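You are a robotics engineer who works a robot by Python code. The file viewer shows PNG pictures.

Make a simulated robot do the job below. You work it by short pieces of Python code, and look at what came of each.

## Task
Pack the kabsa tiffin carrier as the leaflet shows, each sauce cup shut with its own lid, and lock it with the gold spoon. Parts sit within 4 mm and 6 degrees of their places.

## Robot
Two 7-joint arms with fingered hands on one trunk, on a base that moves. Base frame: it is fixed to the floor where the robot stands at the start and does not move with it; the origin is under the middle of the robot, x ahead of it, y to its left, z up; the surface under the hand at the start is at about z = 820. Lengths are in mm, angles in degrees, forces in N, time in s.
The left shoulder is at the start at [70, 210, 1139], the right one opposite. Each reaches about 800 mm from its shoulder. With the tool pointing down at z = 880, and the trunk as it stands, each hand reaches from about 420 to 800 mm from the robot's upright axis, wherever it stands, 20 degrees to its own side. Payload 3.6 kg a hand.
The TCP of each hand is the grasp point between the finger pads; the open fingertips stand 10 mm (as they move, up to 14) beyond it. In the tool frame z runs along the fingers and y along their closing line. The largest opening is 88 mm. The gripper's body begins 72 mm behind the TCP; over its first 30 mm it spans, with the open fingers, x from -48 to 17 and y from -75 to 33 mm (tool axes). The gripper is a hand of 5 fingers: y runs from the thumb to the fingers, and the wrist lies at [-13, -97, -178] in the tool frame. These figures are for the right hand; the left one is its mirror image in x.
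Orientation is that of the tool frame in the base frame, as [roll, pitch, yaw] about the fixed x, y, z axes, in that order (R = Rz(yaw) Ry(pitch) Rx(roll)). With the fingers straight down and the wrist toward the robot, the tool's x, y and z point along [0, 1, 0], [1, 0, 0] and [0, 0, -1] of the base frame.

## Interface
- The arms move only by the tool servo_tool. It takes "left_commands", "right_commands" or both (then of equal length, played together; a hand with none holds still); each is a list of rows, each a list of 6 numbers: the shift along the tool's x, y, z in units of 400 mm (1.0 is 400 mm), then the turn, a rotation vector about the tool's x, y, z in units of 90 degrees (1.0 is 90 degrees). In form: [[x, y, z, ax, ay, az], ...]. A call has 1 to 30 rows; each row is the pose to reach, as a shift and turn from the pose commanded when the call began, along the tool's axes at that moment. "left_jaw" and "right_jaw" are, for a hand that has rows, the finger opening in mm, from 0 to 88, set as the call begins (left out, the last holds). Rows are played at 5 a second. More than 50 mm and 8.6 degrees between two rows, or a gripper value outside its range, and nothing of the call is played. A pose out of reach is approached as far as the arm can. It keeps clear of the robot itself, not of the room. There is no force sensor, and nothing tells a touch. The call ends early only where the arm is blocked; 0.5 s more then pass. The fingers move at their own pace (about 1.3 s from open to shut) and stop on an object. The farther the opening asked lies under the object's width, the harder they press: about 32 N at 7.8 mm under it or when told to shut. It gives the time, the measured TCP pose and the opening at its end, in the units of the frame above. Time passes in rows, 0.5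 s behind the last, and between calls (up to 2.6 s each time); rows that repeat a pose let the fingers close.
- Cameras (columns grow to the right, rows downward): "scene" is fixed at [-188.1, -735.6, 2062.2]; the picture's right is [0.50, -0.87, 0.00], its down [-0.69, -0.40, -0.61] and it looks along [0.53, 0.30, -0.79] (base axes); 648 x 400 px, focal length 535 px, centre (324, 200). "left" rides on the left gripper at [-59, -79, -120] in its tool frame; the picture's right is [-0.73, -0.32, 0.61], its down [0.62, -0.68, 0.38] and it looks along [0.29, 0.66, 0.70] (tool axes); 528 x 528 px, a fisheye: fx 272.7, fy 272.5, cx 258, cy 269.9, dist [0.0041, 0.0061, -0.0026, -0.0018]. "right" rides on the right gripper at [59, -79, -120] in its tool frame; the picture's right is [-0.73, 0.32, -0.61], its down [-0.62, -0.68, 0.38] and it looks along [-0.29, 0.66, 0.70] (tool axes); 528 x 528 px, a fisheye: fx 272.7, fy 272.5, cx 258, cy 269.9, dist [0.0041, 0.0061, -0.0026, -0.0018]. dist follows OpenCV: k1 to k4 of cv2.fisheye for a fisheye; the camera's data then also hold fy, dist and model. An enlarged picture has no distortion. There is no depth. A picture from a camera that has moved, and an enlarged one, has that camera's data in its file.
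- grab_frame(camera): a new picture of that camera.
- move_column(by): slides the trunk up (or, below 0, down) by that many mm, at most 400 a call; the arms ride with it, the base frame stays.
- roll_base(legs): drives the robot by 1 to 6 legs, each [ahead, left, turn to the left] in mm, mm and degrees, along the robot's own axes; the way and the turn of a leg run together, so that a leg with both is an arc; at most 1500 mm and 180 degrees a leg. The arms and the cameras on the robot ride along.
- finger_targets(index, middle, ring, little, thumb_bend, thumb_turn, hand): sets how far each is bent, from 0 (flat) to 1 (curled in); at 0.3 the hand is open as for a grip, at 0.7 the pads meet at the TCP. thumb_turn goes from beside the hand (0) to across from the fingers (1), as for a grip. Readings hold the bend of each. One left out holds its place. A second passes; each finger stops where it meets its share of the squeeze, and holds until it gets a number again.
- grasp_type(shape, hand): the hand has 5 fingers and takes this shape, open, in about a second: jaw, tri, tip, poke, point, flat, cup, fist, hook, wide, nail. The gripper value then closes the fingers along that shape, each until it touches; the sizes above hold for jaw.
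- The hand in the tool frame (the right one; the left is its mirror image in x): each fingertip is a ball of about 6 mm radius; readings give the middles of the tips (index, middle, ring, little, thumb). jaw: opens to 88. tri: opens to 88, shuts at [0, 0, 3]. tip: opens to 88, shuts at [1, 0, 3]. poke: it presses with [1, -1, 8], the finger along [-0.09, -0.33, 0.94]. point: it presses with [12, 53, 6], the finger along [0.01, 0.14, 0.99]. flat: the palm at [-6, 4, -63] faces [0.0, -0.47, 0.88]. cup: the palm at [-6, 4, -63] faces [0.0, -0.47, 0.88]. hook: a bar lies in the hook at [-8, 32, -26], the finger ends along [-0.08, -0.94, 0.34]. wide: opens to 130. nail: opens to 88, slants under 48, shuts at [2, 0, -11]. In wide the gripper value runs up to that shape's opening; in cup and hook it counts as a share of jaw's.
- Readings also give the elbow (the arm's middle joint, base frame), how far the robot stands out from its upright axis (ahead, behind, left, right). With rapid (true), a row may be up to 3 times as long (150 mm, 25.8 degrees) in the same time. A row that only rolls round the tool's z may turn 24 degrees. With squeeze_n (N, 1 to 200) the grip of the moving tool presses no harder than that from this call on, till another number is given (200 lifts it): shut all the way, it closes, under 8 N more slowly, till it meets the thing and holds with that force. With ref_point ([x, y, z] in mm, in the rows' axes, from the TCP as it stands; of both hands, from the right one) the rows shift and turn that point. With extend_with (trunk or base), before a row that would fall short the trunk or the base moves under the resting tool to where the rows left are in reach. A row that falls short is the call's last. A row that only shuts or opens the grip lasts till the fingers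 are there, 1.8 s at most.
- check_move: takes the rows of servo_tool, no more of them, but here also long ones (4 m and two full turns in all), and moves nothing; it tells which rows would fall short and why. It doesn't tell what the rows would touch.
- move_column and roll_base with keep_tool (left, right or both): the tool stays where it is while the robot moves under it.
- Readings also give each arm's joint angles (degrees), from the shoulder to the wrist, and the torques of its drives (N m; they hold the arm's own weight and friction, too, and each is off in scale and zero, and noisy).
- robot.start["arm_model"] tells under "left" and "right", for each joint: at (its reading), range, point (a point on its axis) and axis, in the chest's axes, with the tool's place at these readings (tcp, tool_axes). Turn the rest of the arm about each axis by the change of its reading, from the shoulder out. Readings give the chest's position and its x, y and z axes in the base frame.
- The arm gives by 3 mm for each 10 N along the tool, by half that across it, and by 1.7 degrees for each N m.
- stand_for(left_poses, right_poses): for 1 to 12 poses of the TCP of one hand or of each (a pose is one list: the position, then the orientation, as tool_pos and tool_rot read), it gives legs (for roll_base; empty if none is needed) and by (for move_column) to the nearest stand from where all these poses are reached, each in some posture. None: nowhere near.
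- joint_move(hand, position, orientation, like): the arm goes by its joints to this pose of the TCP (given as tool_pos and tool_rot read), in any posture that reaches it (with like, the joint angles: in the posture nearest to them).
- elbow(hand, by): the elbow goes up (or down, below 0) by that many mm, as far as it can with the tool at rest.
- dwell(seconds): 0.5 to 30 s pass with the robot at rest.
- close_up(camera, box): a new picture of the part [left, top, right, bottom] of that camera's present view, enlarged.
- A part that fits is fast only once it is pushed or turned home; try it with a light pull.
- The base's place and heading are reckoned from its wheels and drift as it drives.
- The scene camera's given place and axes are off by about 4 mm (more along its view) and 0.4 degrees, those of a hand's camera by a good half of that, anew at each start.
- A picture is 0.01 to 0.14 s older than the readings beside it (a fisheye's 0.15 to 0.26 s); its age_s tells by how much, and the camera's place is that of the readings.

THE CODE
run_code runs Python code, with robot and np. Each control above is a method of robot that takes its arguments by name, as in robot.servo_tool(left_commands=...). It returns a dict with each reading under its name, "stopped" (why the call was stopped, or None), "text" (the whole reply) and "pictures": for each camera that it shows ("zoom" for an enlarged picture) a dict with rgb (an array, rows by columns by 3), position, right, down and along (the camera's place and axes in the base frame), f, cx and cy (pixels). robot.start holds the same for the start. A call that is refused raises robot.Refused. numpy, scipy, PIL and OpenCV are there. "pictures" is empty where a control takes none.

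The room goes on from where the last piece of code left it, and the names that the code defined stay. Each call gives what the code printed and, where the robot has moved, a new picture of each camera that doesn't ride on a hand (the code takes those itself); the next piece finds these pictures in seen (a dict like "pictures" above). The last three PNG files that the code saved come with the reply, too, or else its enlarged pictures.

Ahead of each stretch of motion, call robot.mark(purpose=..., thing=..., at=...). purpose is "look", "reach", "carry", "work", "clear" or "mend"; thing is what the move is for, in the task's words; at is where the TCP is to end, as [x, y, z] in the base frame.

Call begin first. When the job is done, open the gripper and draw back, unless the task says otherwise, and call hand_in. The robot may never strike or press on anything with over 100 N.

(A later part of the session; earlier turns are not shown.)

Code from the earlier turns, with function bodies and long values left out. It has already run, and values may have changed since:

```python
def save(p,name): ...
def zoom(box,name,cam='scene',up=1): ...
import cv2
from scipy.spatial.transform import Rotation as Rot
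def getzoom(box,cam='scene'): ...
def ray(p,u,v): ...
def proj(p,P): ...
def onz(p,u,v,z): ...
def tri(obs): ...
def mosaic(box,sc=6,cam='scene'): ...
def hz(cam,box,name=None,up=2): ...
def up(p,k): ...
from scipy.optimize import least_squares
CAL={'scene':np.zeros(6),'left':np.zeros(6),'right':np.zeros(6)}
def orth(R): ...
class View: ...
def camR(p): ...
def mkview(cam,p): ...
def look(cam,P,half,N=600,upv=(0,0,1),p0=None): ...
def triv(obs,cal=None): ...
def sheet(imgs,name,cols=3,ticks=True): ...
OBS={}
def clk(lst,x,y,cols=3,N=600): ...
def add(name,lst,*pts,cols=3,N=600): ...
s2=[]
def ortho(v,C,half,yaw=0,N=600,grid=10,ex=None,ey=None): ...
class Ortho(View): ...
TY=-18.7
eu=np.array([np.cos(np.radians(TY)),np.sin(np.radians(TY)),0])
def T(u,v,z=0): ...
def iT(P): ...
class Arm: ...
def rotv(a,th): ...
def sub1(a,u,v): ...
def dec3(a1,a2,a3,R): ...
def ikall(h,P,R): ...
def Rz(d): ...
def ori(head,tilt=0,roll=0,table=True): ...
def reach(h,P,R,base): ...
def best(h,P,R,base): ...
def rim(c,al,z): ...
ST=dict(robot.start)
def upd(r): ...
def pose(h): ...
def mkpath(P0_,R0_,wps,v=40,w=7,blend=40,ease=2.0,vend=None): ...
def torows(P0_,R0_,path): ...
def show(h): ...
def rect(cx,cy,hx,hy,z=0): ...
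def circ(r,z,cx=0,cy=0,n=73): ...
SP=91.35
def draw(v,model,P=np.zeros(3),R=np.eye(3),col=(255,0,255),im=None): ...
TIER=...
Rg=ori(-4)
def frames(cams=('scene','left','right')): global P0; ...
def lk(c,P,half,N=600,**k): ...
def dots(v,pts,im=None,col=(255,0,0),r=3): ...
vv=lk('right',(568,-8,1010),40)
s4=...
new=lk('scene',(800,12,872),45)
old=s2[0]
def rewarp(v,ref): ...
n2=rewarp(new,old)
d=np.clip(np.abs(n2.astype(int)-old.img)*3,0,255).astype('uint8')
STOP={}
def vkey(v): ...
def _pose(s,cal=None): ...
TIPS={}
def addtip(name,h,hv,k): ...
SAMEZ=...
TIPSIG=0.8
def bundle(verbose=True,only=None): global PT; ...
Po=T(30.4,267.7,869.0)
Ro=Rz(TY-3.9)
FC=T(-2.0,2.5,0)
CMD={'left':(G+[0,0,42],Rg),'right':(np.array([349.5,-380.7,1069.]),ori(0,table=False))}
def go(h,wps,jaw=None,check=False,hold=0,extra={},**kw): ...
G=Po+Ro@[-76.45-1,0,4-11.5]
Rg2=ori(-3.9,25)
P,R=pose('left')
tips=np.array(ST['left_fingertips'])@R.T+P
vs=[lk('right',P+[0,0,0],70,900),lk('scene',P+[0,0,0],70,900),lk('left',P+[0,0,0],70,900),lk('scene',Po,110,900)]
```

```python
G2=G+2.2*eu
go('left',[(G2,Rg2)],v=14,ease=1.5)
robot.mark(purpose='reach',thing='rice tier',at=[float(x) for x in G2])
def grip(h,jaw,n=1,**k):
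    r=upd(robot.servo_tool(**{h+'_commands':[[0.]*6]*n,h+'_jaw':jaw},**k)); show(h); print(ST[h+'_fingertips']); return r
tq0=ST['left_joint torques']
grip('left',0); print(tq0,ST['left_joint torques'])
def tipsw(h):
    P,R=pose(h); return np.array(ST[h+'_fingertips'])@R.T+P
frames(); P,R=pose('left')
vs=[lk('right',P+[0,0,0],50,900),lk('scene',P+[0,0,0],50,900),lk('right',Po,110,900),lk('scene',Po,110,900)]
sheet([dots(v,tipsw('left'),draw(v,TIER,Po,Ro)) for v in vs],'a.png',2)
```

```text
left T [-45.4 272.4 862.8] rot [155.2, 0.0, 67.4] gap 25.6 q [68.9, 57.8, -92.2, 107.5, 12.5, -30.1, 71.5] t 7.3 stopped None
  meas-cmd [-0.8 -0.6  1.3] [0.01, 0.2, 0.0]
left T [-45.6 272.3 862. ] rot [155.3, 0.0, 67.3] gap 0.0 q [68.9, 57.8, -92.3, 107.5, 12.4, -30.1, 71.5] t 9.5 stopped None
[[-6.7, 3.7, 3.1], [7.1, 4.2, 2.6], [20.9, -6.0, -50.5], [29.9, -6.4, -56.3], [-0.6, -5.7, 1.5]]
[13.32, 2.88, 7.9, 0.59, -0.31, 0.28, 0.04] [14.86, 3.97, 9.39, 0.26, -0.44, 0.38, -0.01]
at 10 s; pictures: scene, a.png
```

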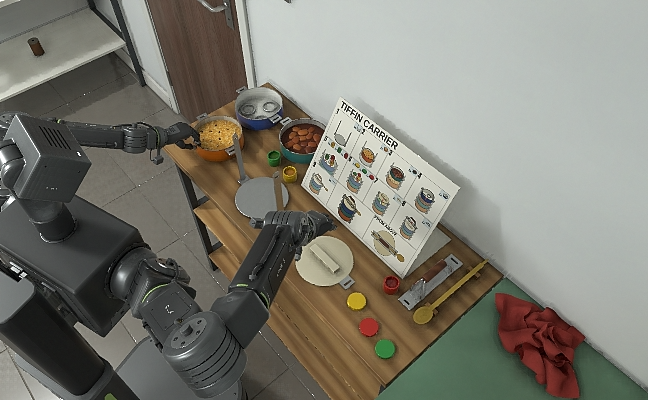

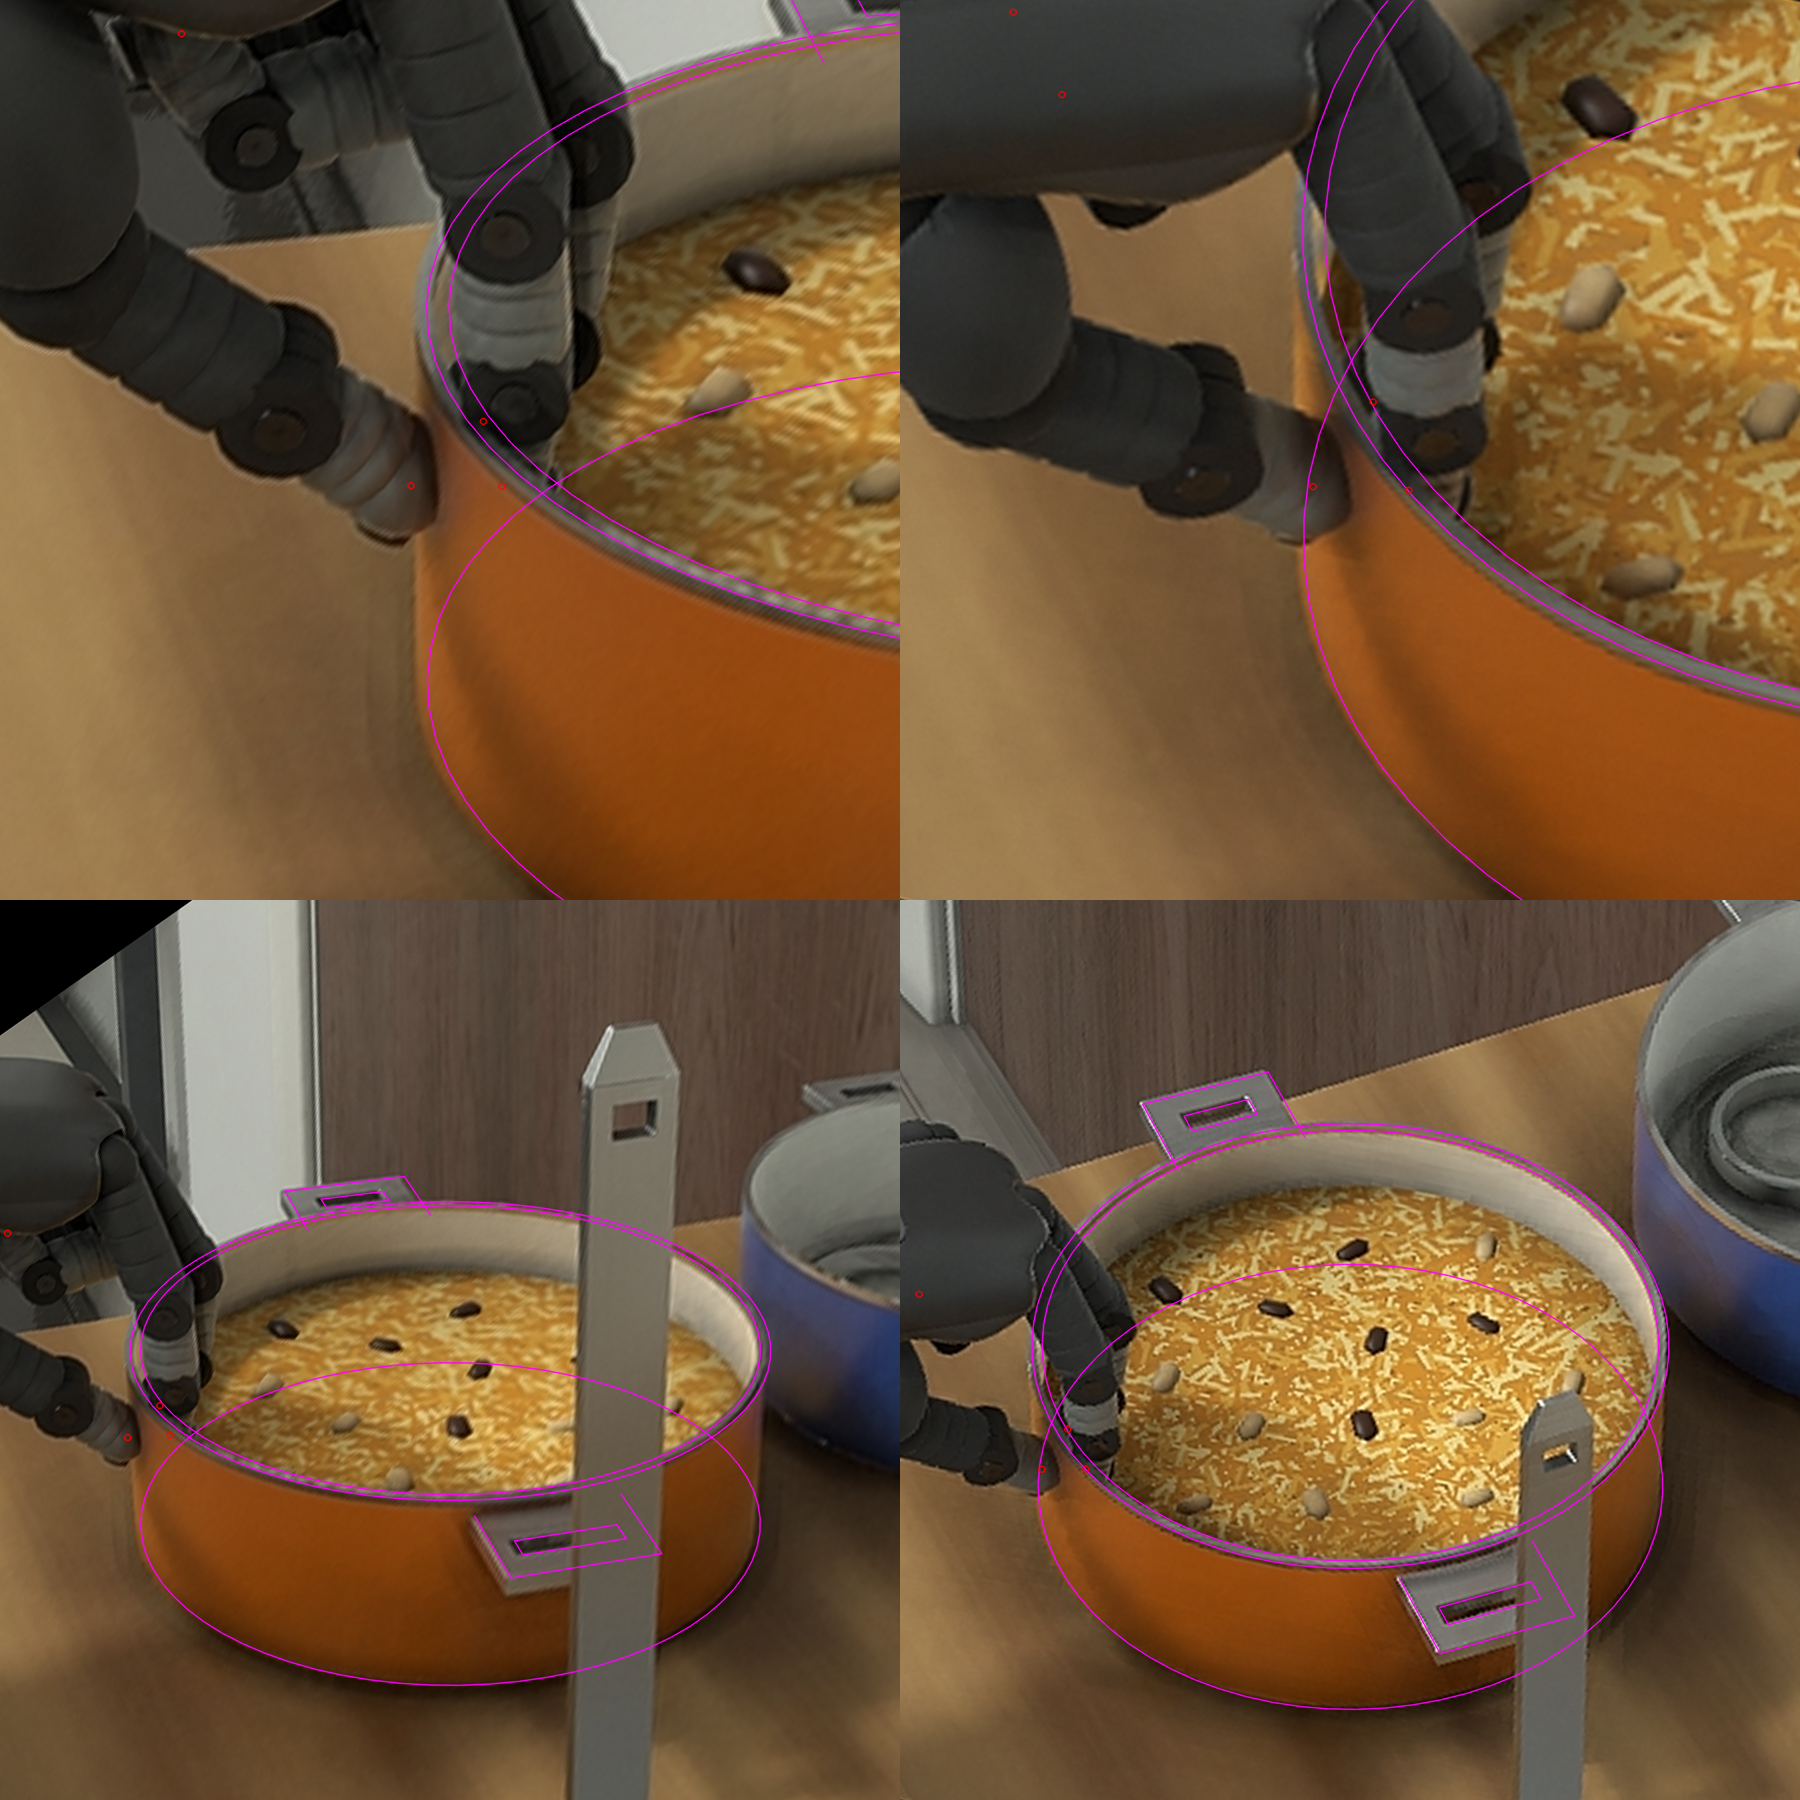

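```python
robot.mark(purpose='carry',thing='rice tier',at=[float(x) for x in FC+[0,0,868]-77.5*eu])
go('left',[(G2+[0,0,28],Rg2)],v=8,ease=1.5); print(ST['left_joint torques'],ST['left_fingertips'])
frames(); P,R=pose('left')
Pg=Po+[0,0,28]
vs=[lk('right',P+[0,0,0],50,900),lk('left',Pg+Ro@[0,-SP,0],50,900),lk('right',Pg,110,900),lk('scene',Pg,110,900)]
sheet([dots(v,tipsw('left'),draw(v,TIER,Pg,Ro)) for v in vs],'a.png',2)
```

```text
left T [-47.3 272.8 889.3] rot [155.2, -0.1, 67.3] gap 0.0 q [74.7, 59.6, -94.8, 110.6, 17.6, -31.6, 69.5] t 11.0 stopped None
  meas-cmd [-2.6 -0.1 -0.2] [0.11, 0.19, -0.1]
[16.16, 2.11, 10.93, 0.48, -0.66, 0.83, 0.09] [[-7.3, 4.6, 2.6], [7.5, 4.4, 4.0], [21.4, -5.0, -54.6], [30.4, -4.4, -58.8], [-0.6, -5.7, 1.5]]
at 11 s; pictures: scene, a.png
```

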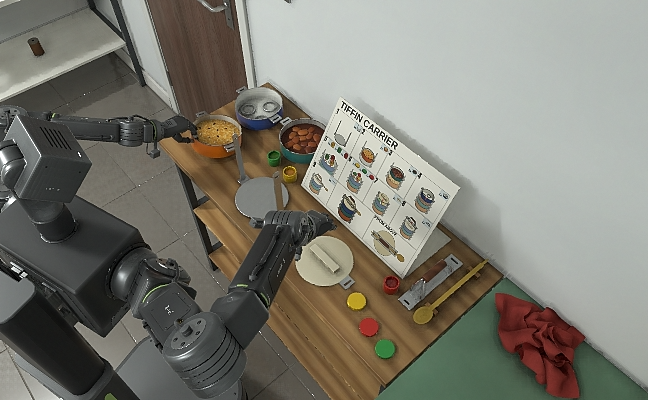

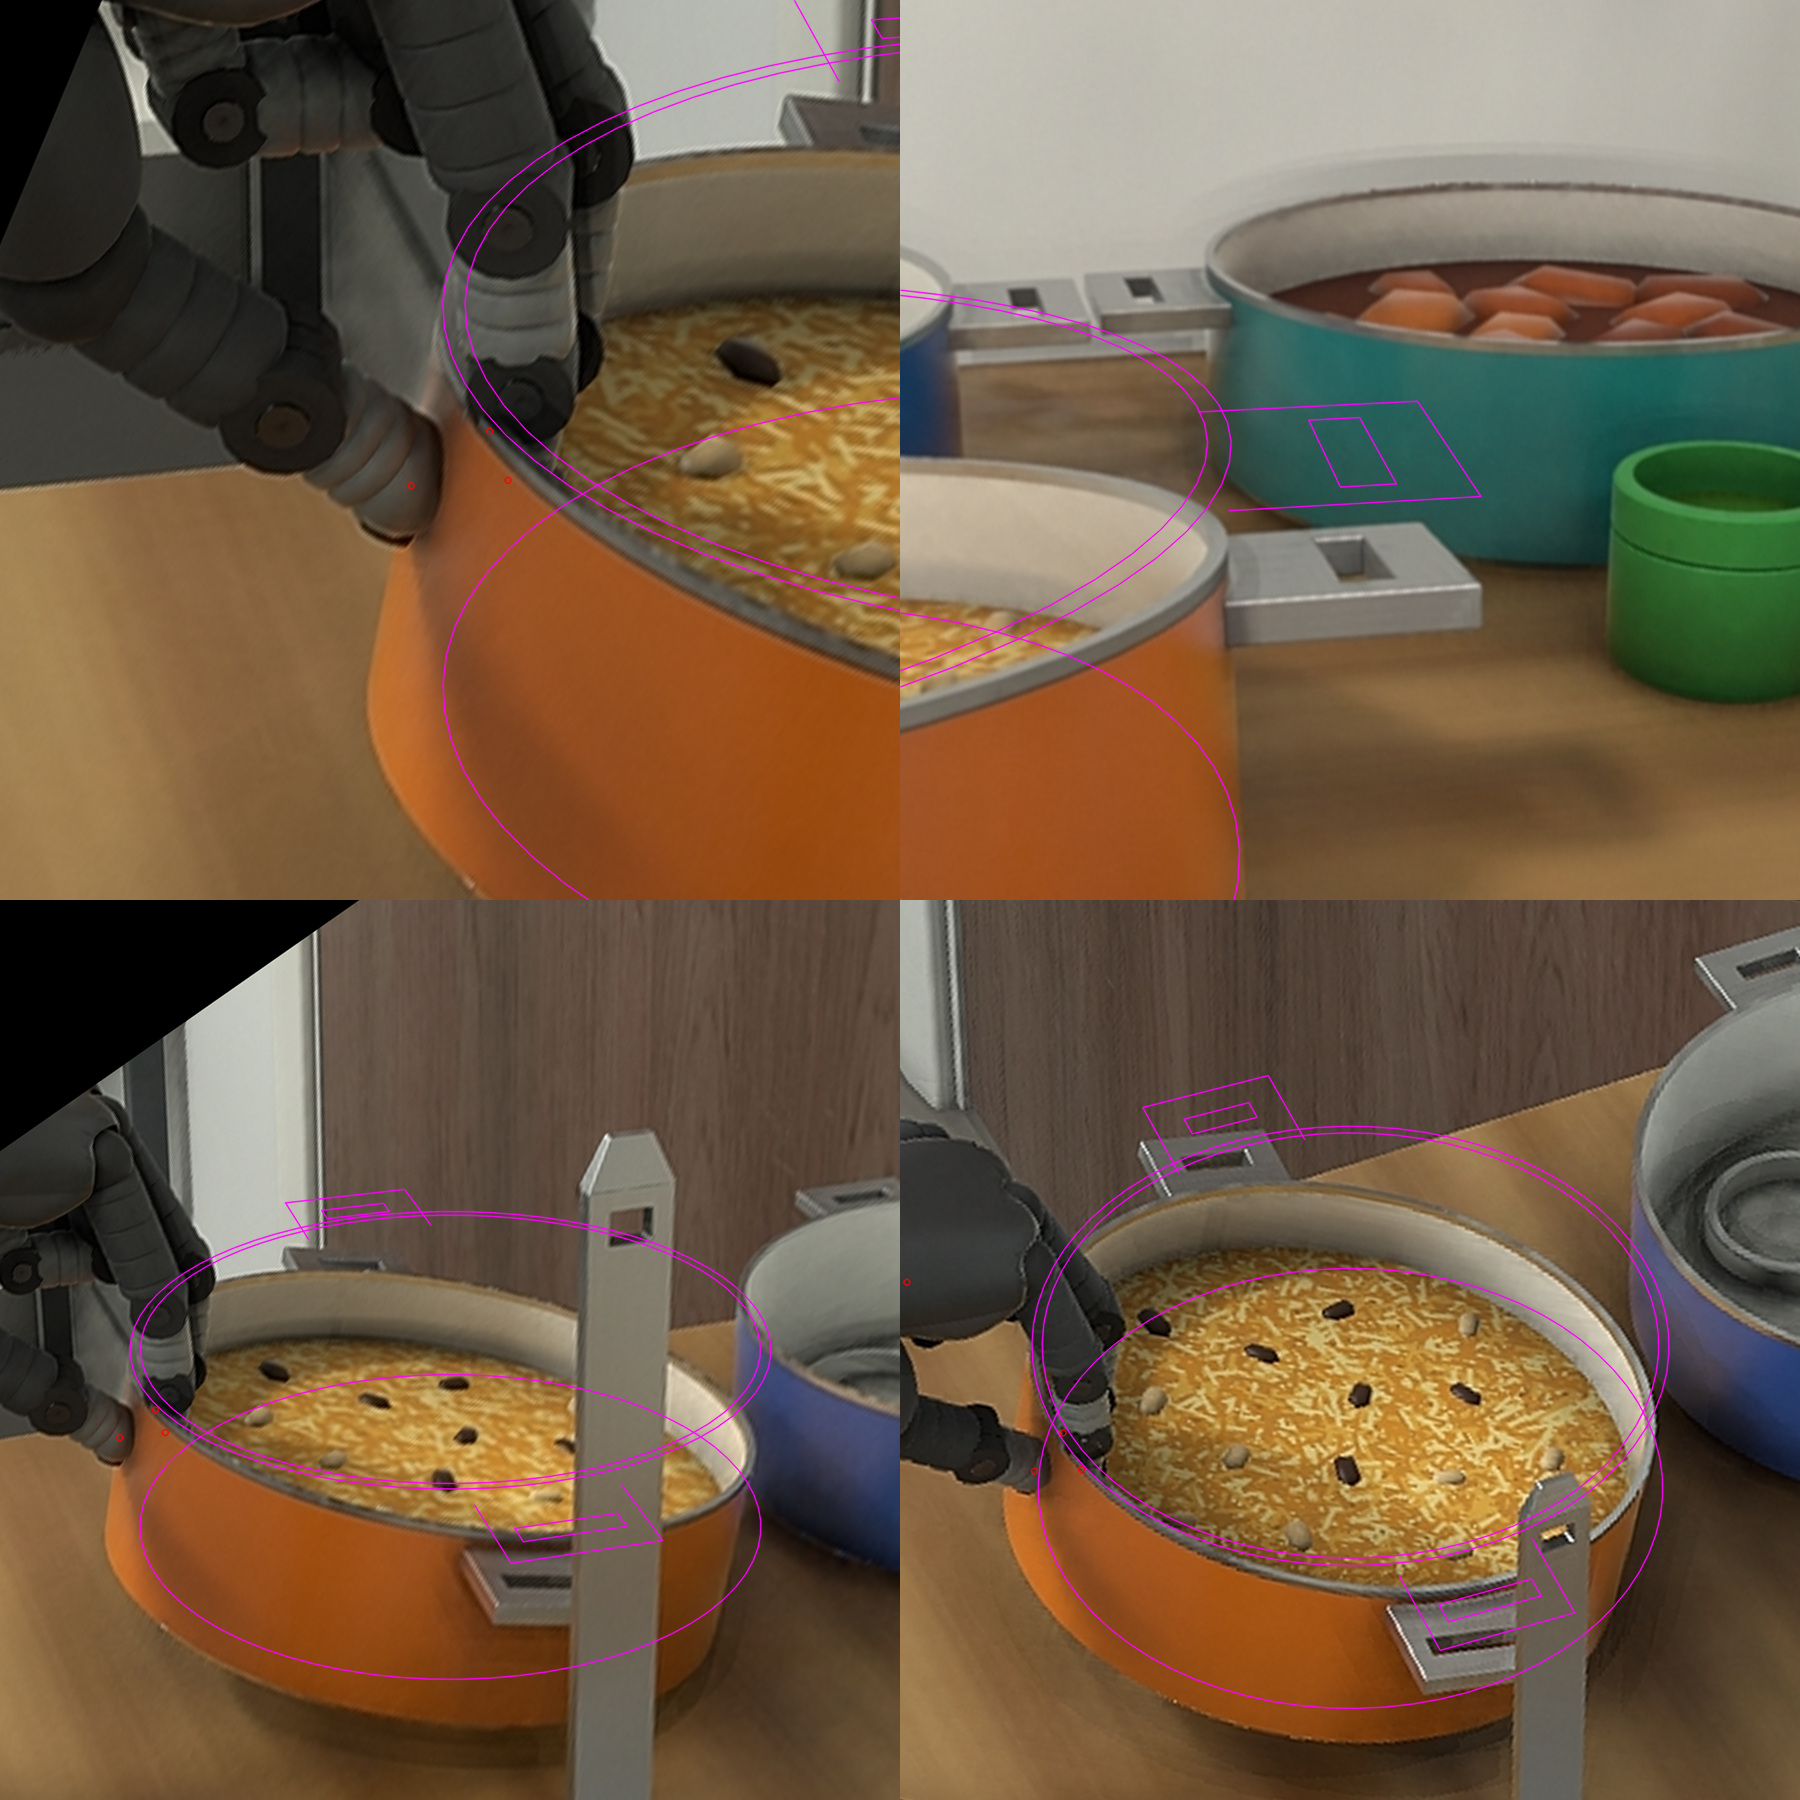

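```python
Rg3=ori(-3.9,45)
if go('left',[(G2+[0,0,30],Rg3)],check=True):
    go('left',[(G2+[0,0,30],Rg3)],w=4,ease=1.5); print(ST['left_joint torques'],ST['left_fingertips'])
frames(); P,R=pose('left')
Pg=Po+[0,0,30]
vs=[lk('right',P+[0,0,0],50,900),lk('left',Pg+Ro@[0,-SP,0],50,900),lk('right',Pg,110,900),lk('scene',Pg,110,900)]
sheet([dots(v,tipsw('left'),draw(v,TIER,Pg,Ro)) for v in vs],'a.png',2)
```

```text
5 rows: every row is in reach
left T [-46.7 274.2 892.1] rot [135.1, -0.1, 67.7] gap 0.0 q [44.2, 59.7, -69.3, 110.2, -31.4, -26.4, 98.2] t 13.2 stopped None
  meas-cmd [-2.   1.2  0.6] [0.11, 0.09, 0.3]
[12.15, 6.37, 7.49, 1.71, -0.15, -0.15, -0.02] [[-2.4, -15.7, -5.8], [7.4, -4.8, -1.2], [21.3, -4.5, -55.3], [30.4, -4.4, -58.8], [12.2, 16.3, -9.4]]
at 15 s; pictures: scene, a.png
```

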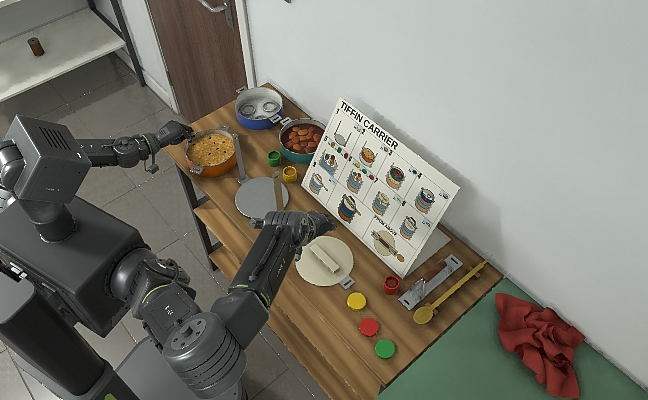

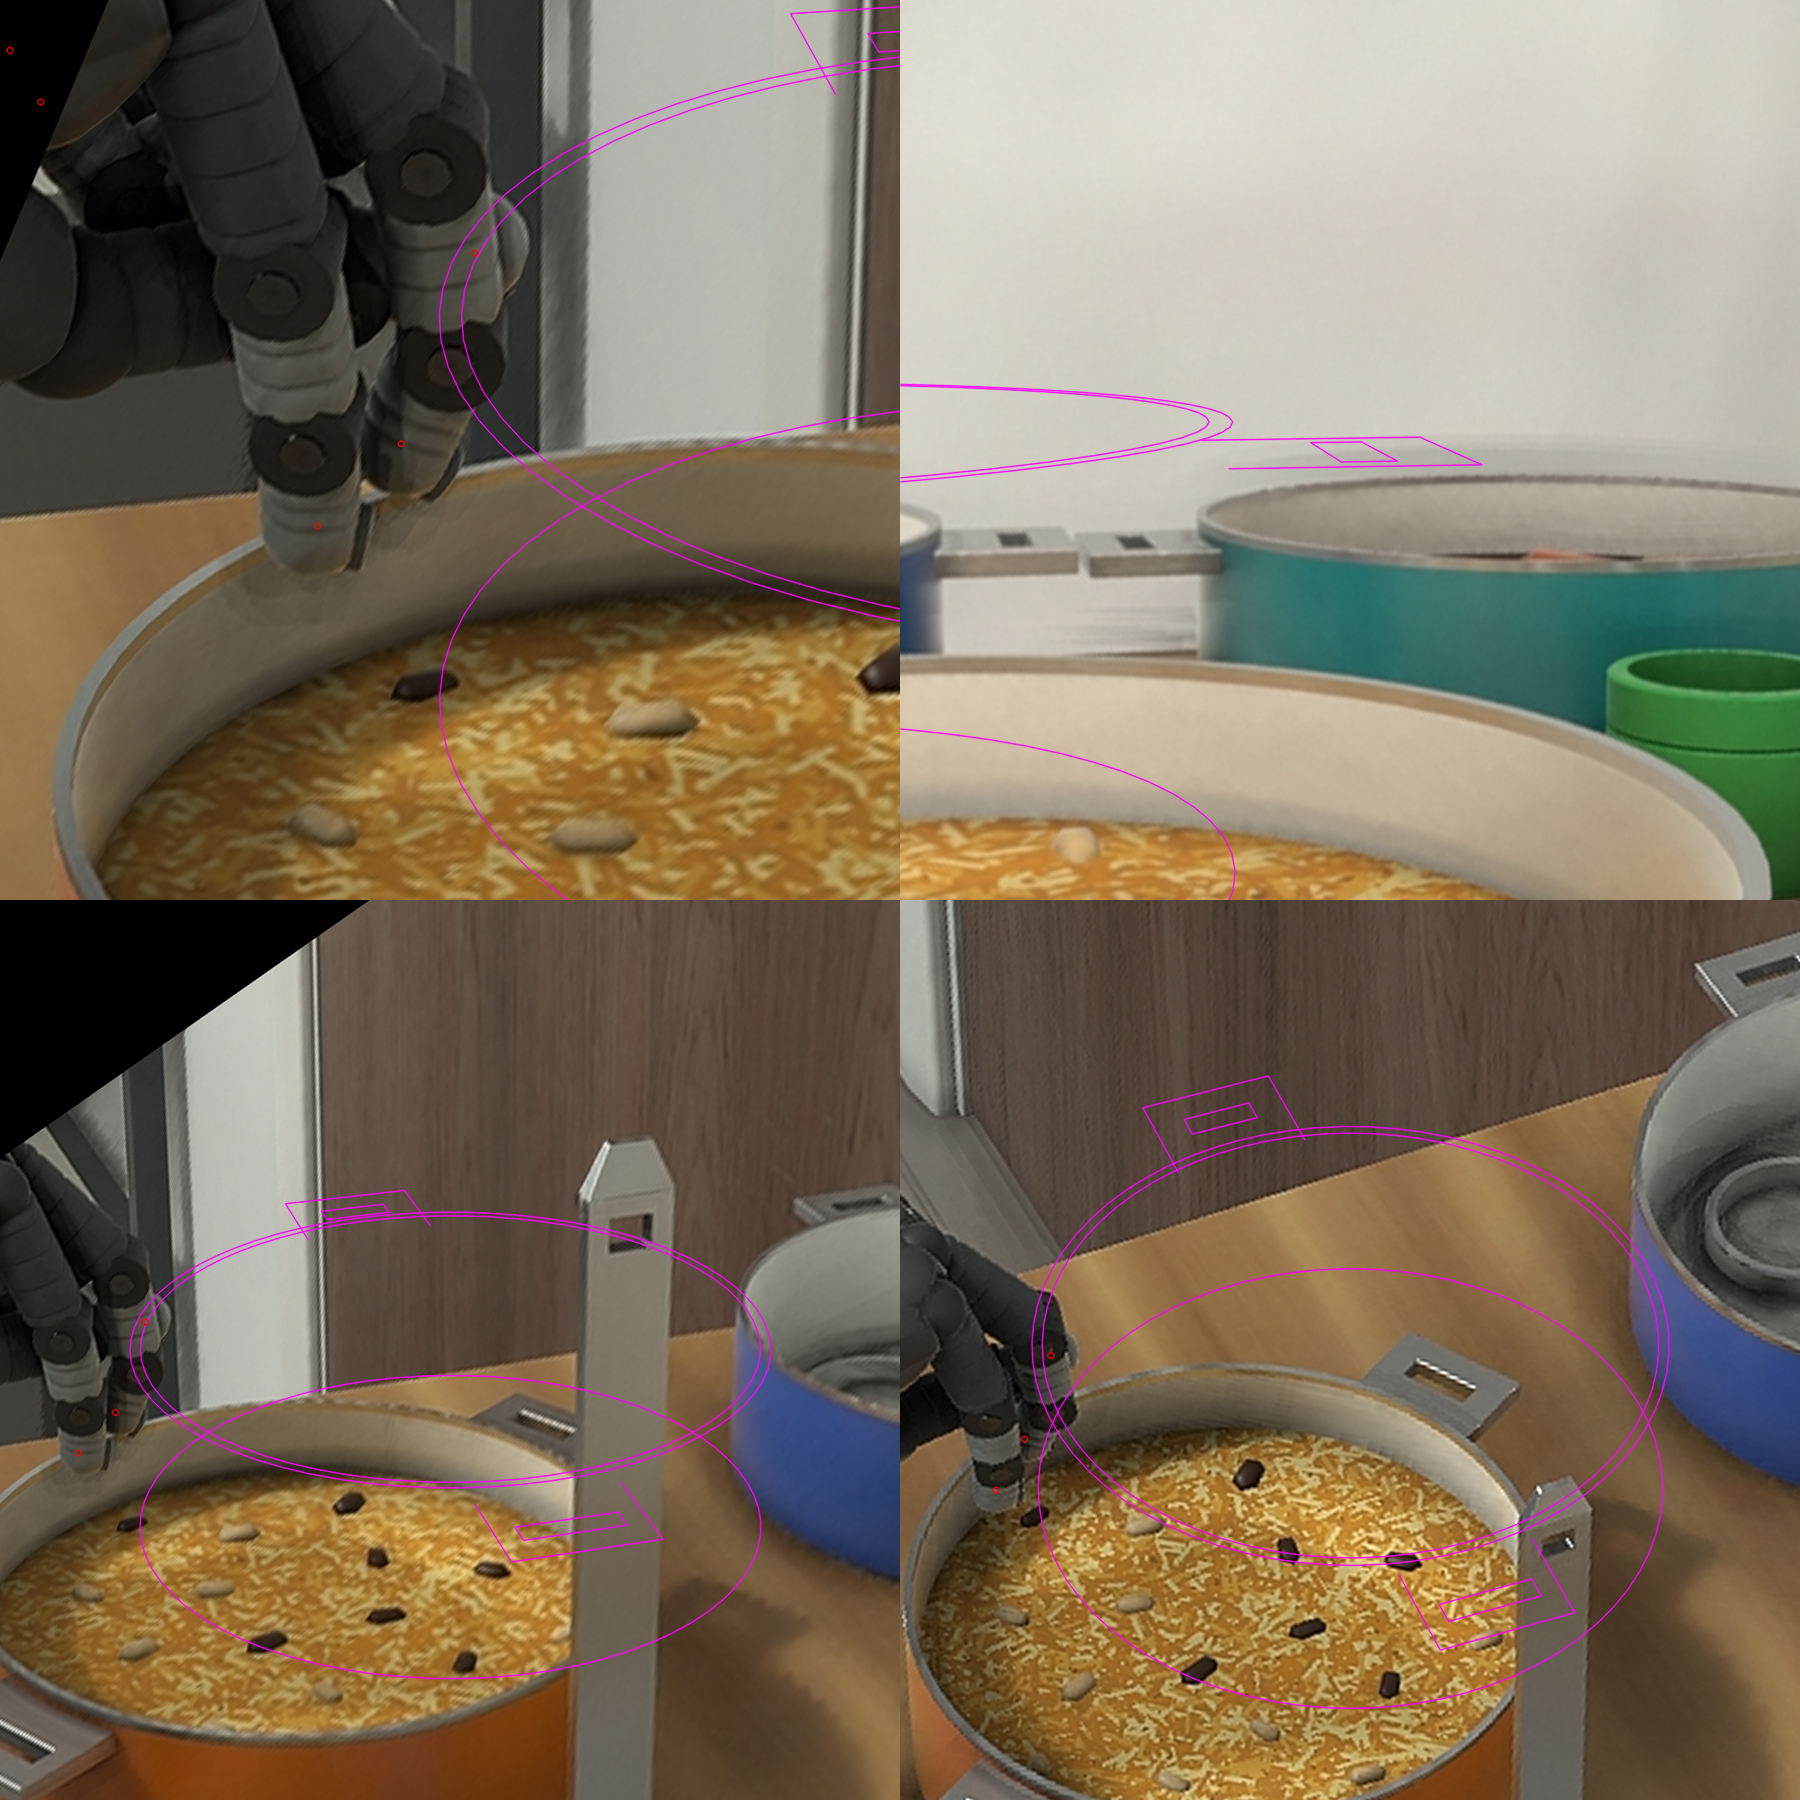

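```python
C0=T(-15,225,869)
v1=lk('scene',C0,125,900); v2=lk('right',C0,125,900)
o1=ortho(v1,C0,112.5,TY,900); o2=ortho(v2,C0,112.5,TY,900)
sheet([v1,v2,o1,o2],'a.png',2)
print(ST['left_bend'])
```

```text
[0.78, 0.74, 1.0, 1.0, 0.84, 1.0]
at 17 s; pictures: a.png
```

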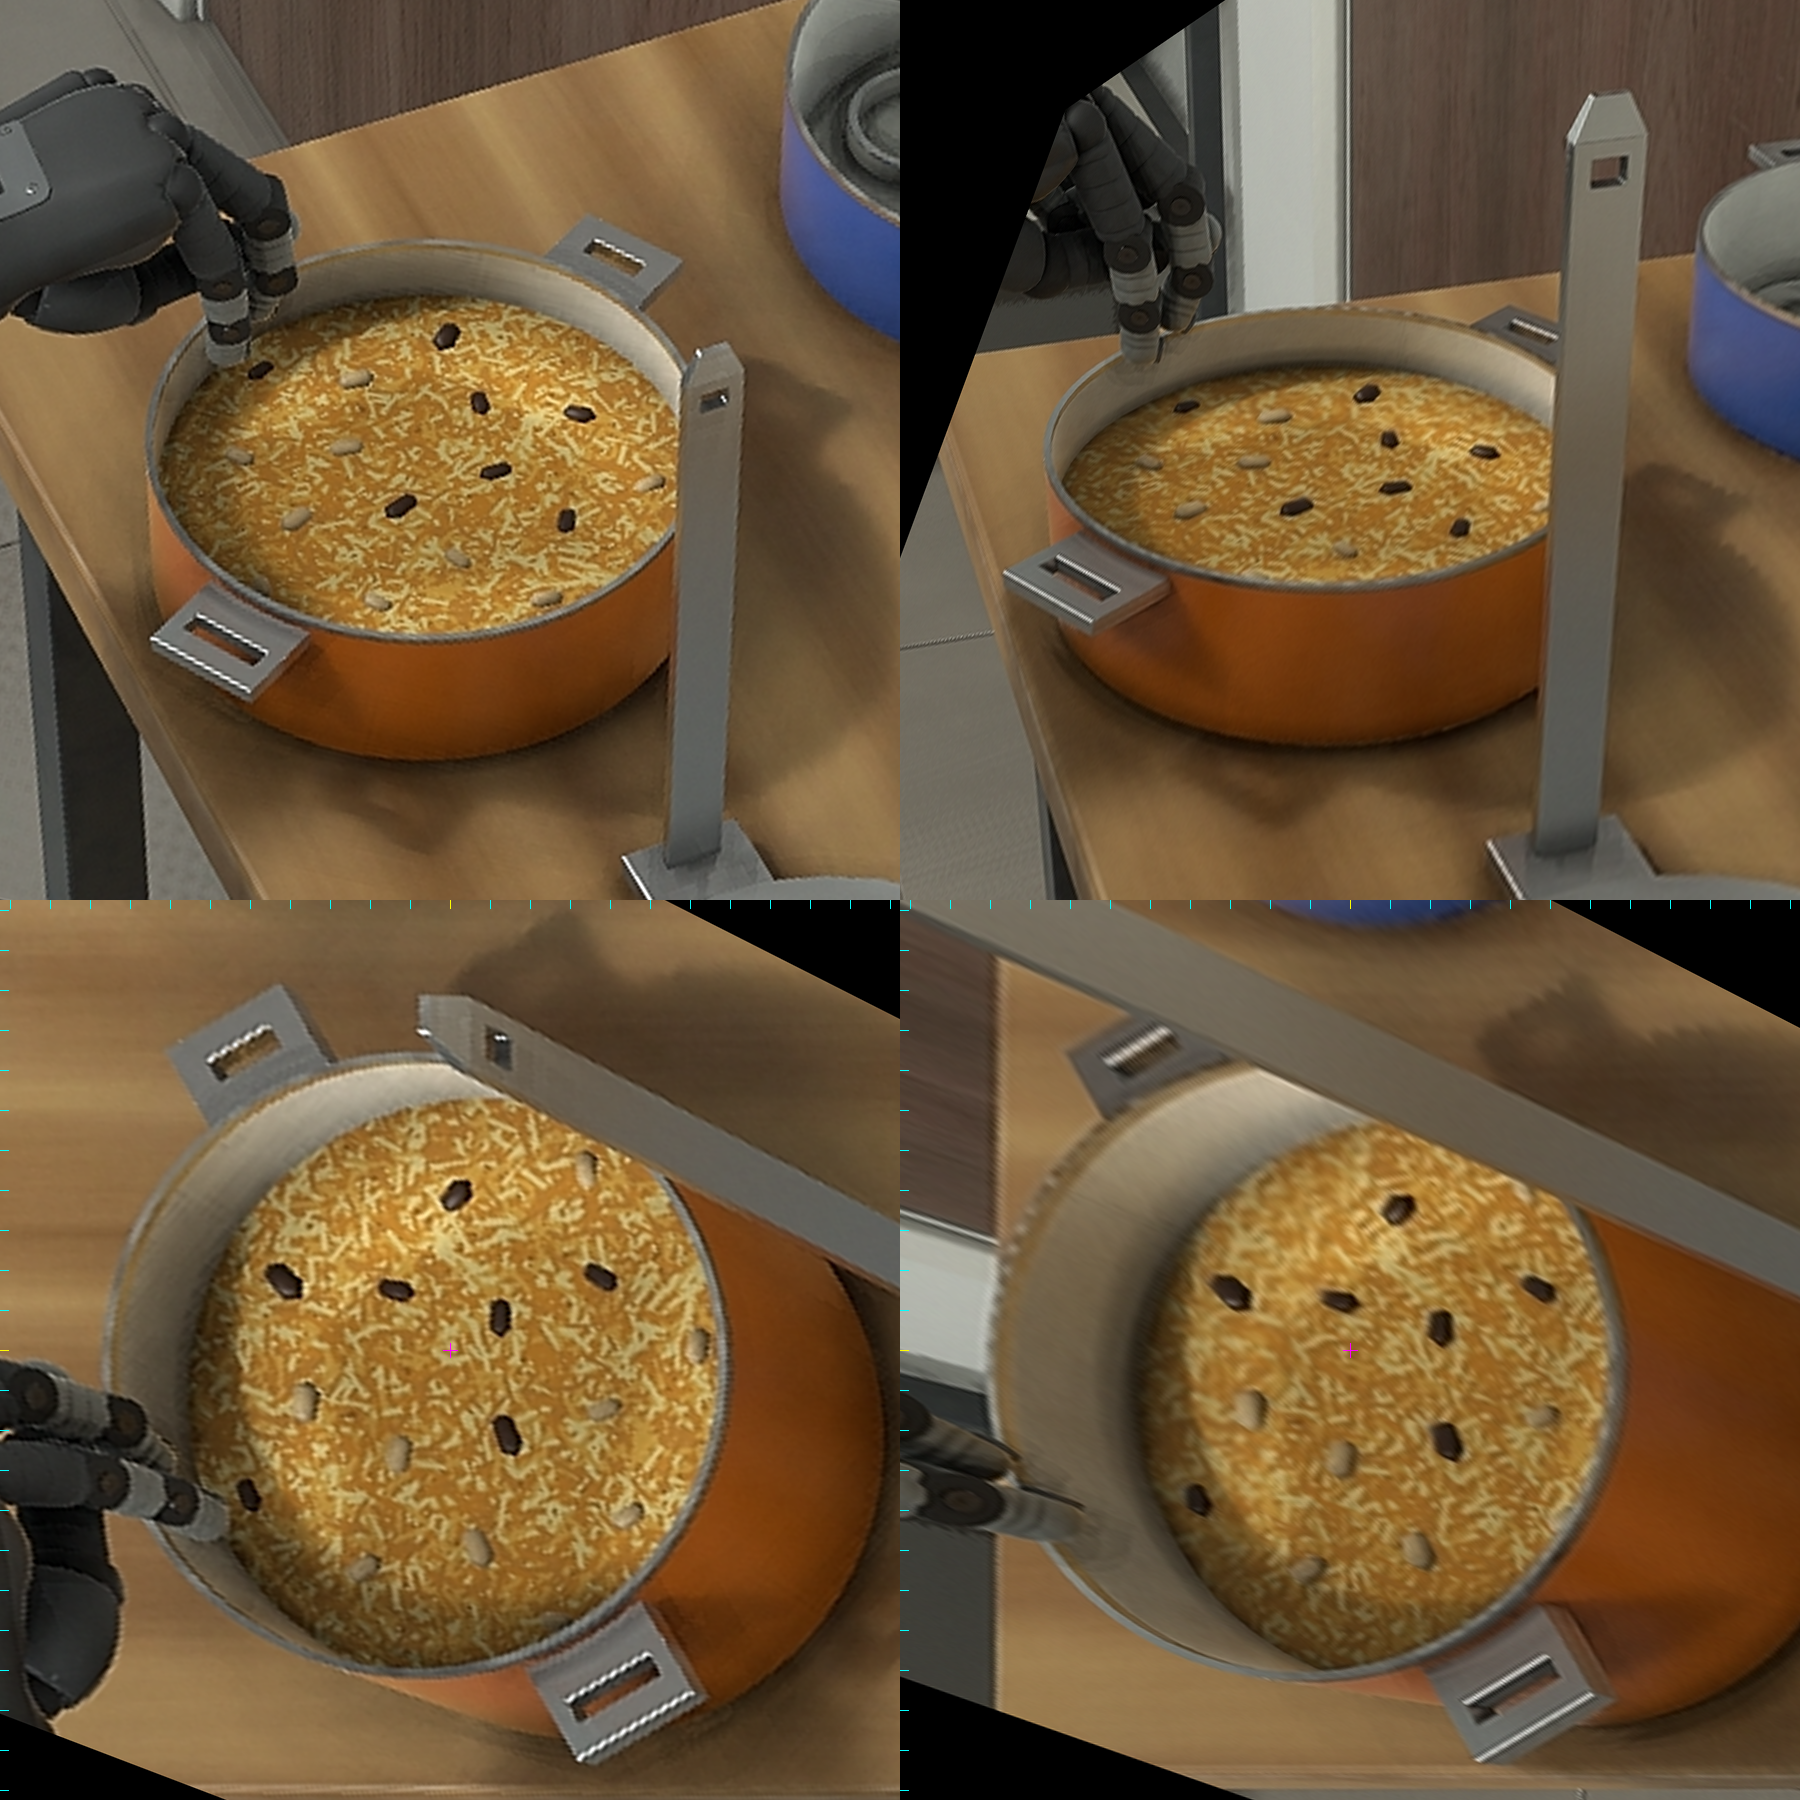

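```python
Po=T(-19.3,230.3,869.0); Ro=Rz(TY-59.6)
Rh=ori(-59.6-15,0); Hh=Po+[0,0,42]
robot.mark(purpose='mend',thing='rice tier',at=[float(x) for x in Hh])
wps=[(CMD['left'][0]+[0,0,35]+5*eu,ori(-15,33)),(Hh,Rh)]
if go('left',wps,check=True):
    go('left',wps,jaw=30,blend=20)
    r=upd(robot.grasp_type(shape='wide',hand='left')); print(r['text'])
frames(); P,R=pose('left')
vs=[lk('right',Po+[0,0,40],110,900),lk('scene',Po+[0,0,40],110,900),lk('left',P+R@[0,60,-10],50,900),lk('left',P+R@[0,-60,-10],50,900)]
sheet([dots(v,tipsw('left'),draw(v,TIER,Po,Ro)) for v in vs if isinstance(v,View)],'a.png',2)
```

```text
14 rows: every row is in reach
left T [-21.1 229.6 912.1] rot [180.0, -0.1, -3.5] gap 31.3 q [105.1, 24.7, -133.4, 62.3, -17.1, 57.9, 91.7] t 20.3 stopped None
  meas-cmd [-1.8 -0.7  1.1] [0.03, -0.1, -0.2]
time: 21.2
left_tool_pos: [593.3, 128.8, 912.0]
left_tool_rot: [180.0, -0.1, -3.4]
left_finger_gap: 128.7
left_shape: wide
left_bend: [0.14, 0.16, 0.2, 0.15, 0.0, 1.0]
left_fingertips: [[-5.2, 70.0, -11.5], [9.4, 70.0, -9.7], [23.6, 63.4, -9.2], [38.6, 56.5, -22.6], [1.1, -70.7, -10.9]]
left_joint angles: [105.2, 24.7, -133.5, 62.3, -17.1, 57.8, 91.7]
left_joint torques: [20.16, 0.0, 5.28, -1.89, 0.5, 0.03, -0.04]
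left_elbow: [356.5, 320.0, 1195.5]
right_tool_pos: [349.8, -380.0, 1068.1]
right_tool_rot: [-180.0, -0.1, 90.0]
right_finger_gap: 87.5
right_shape: jaw
right_bend: [0.3, 0.3, 0.3, 0.3, 0.3, 0.97]
right_fingertips: [[4.8, 49.7, 2.1], [-9.2, 50.1, 2.6], [-23.5, 50.8, 0.5], [-35.2, 48.5, -15.4], [0.7, -49.8, 0.9]]
right_joint angles: [36.0, 134.3, -33.8, 135.9, 108.0, -37.9, 23.4]
right_joint torques: [1.15, 6.66, 4.58, -3.4, -0.12, 0.43, -0.02]
right_elbow: [-30.1, -444.1, 1314.4]
trunk travel left (down, up): [-675.0, 265.0]
robot x, y, heading: [0.8, -2.5, -0.1]
stands out: [655.0, 267.0, 395.0, 515.0]
chest position: [3.0, -1.0, 1138.9]
chest axes: [[1.0, 0.0, -0.0022], [0.0, 1.0, 0.0007], [0.0022, -0.0007, 1.0]]
at 21 s; pictures: scene, a.png
```

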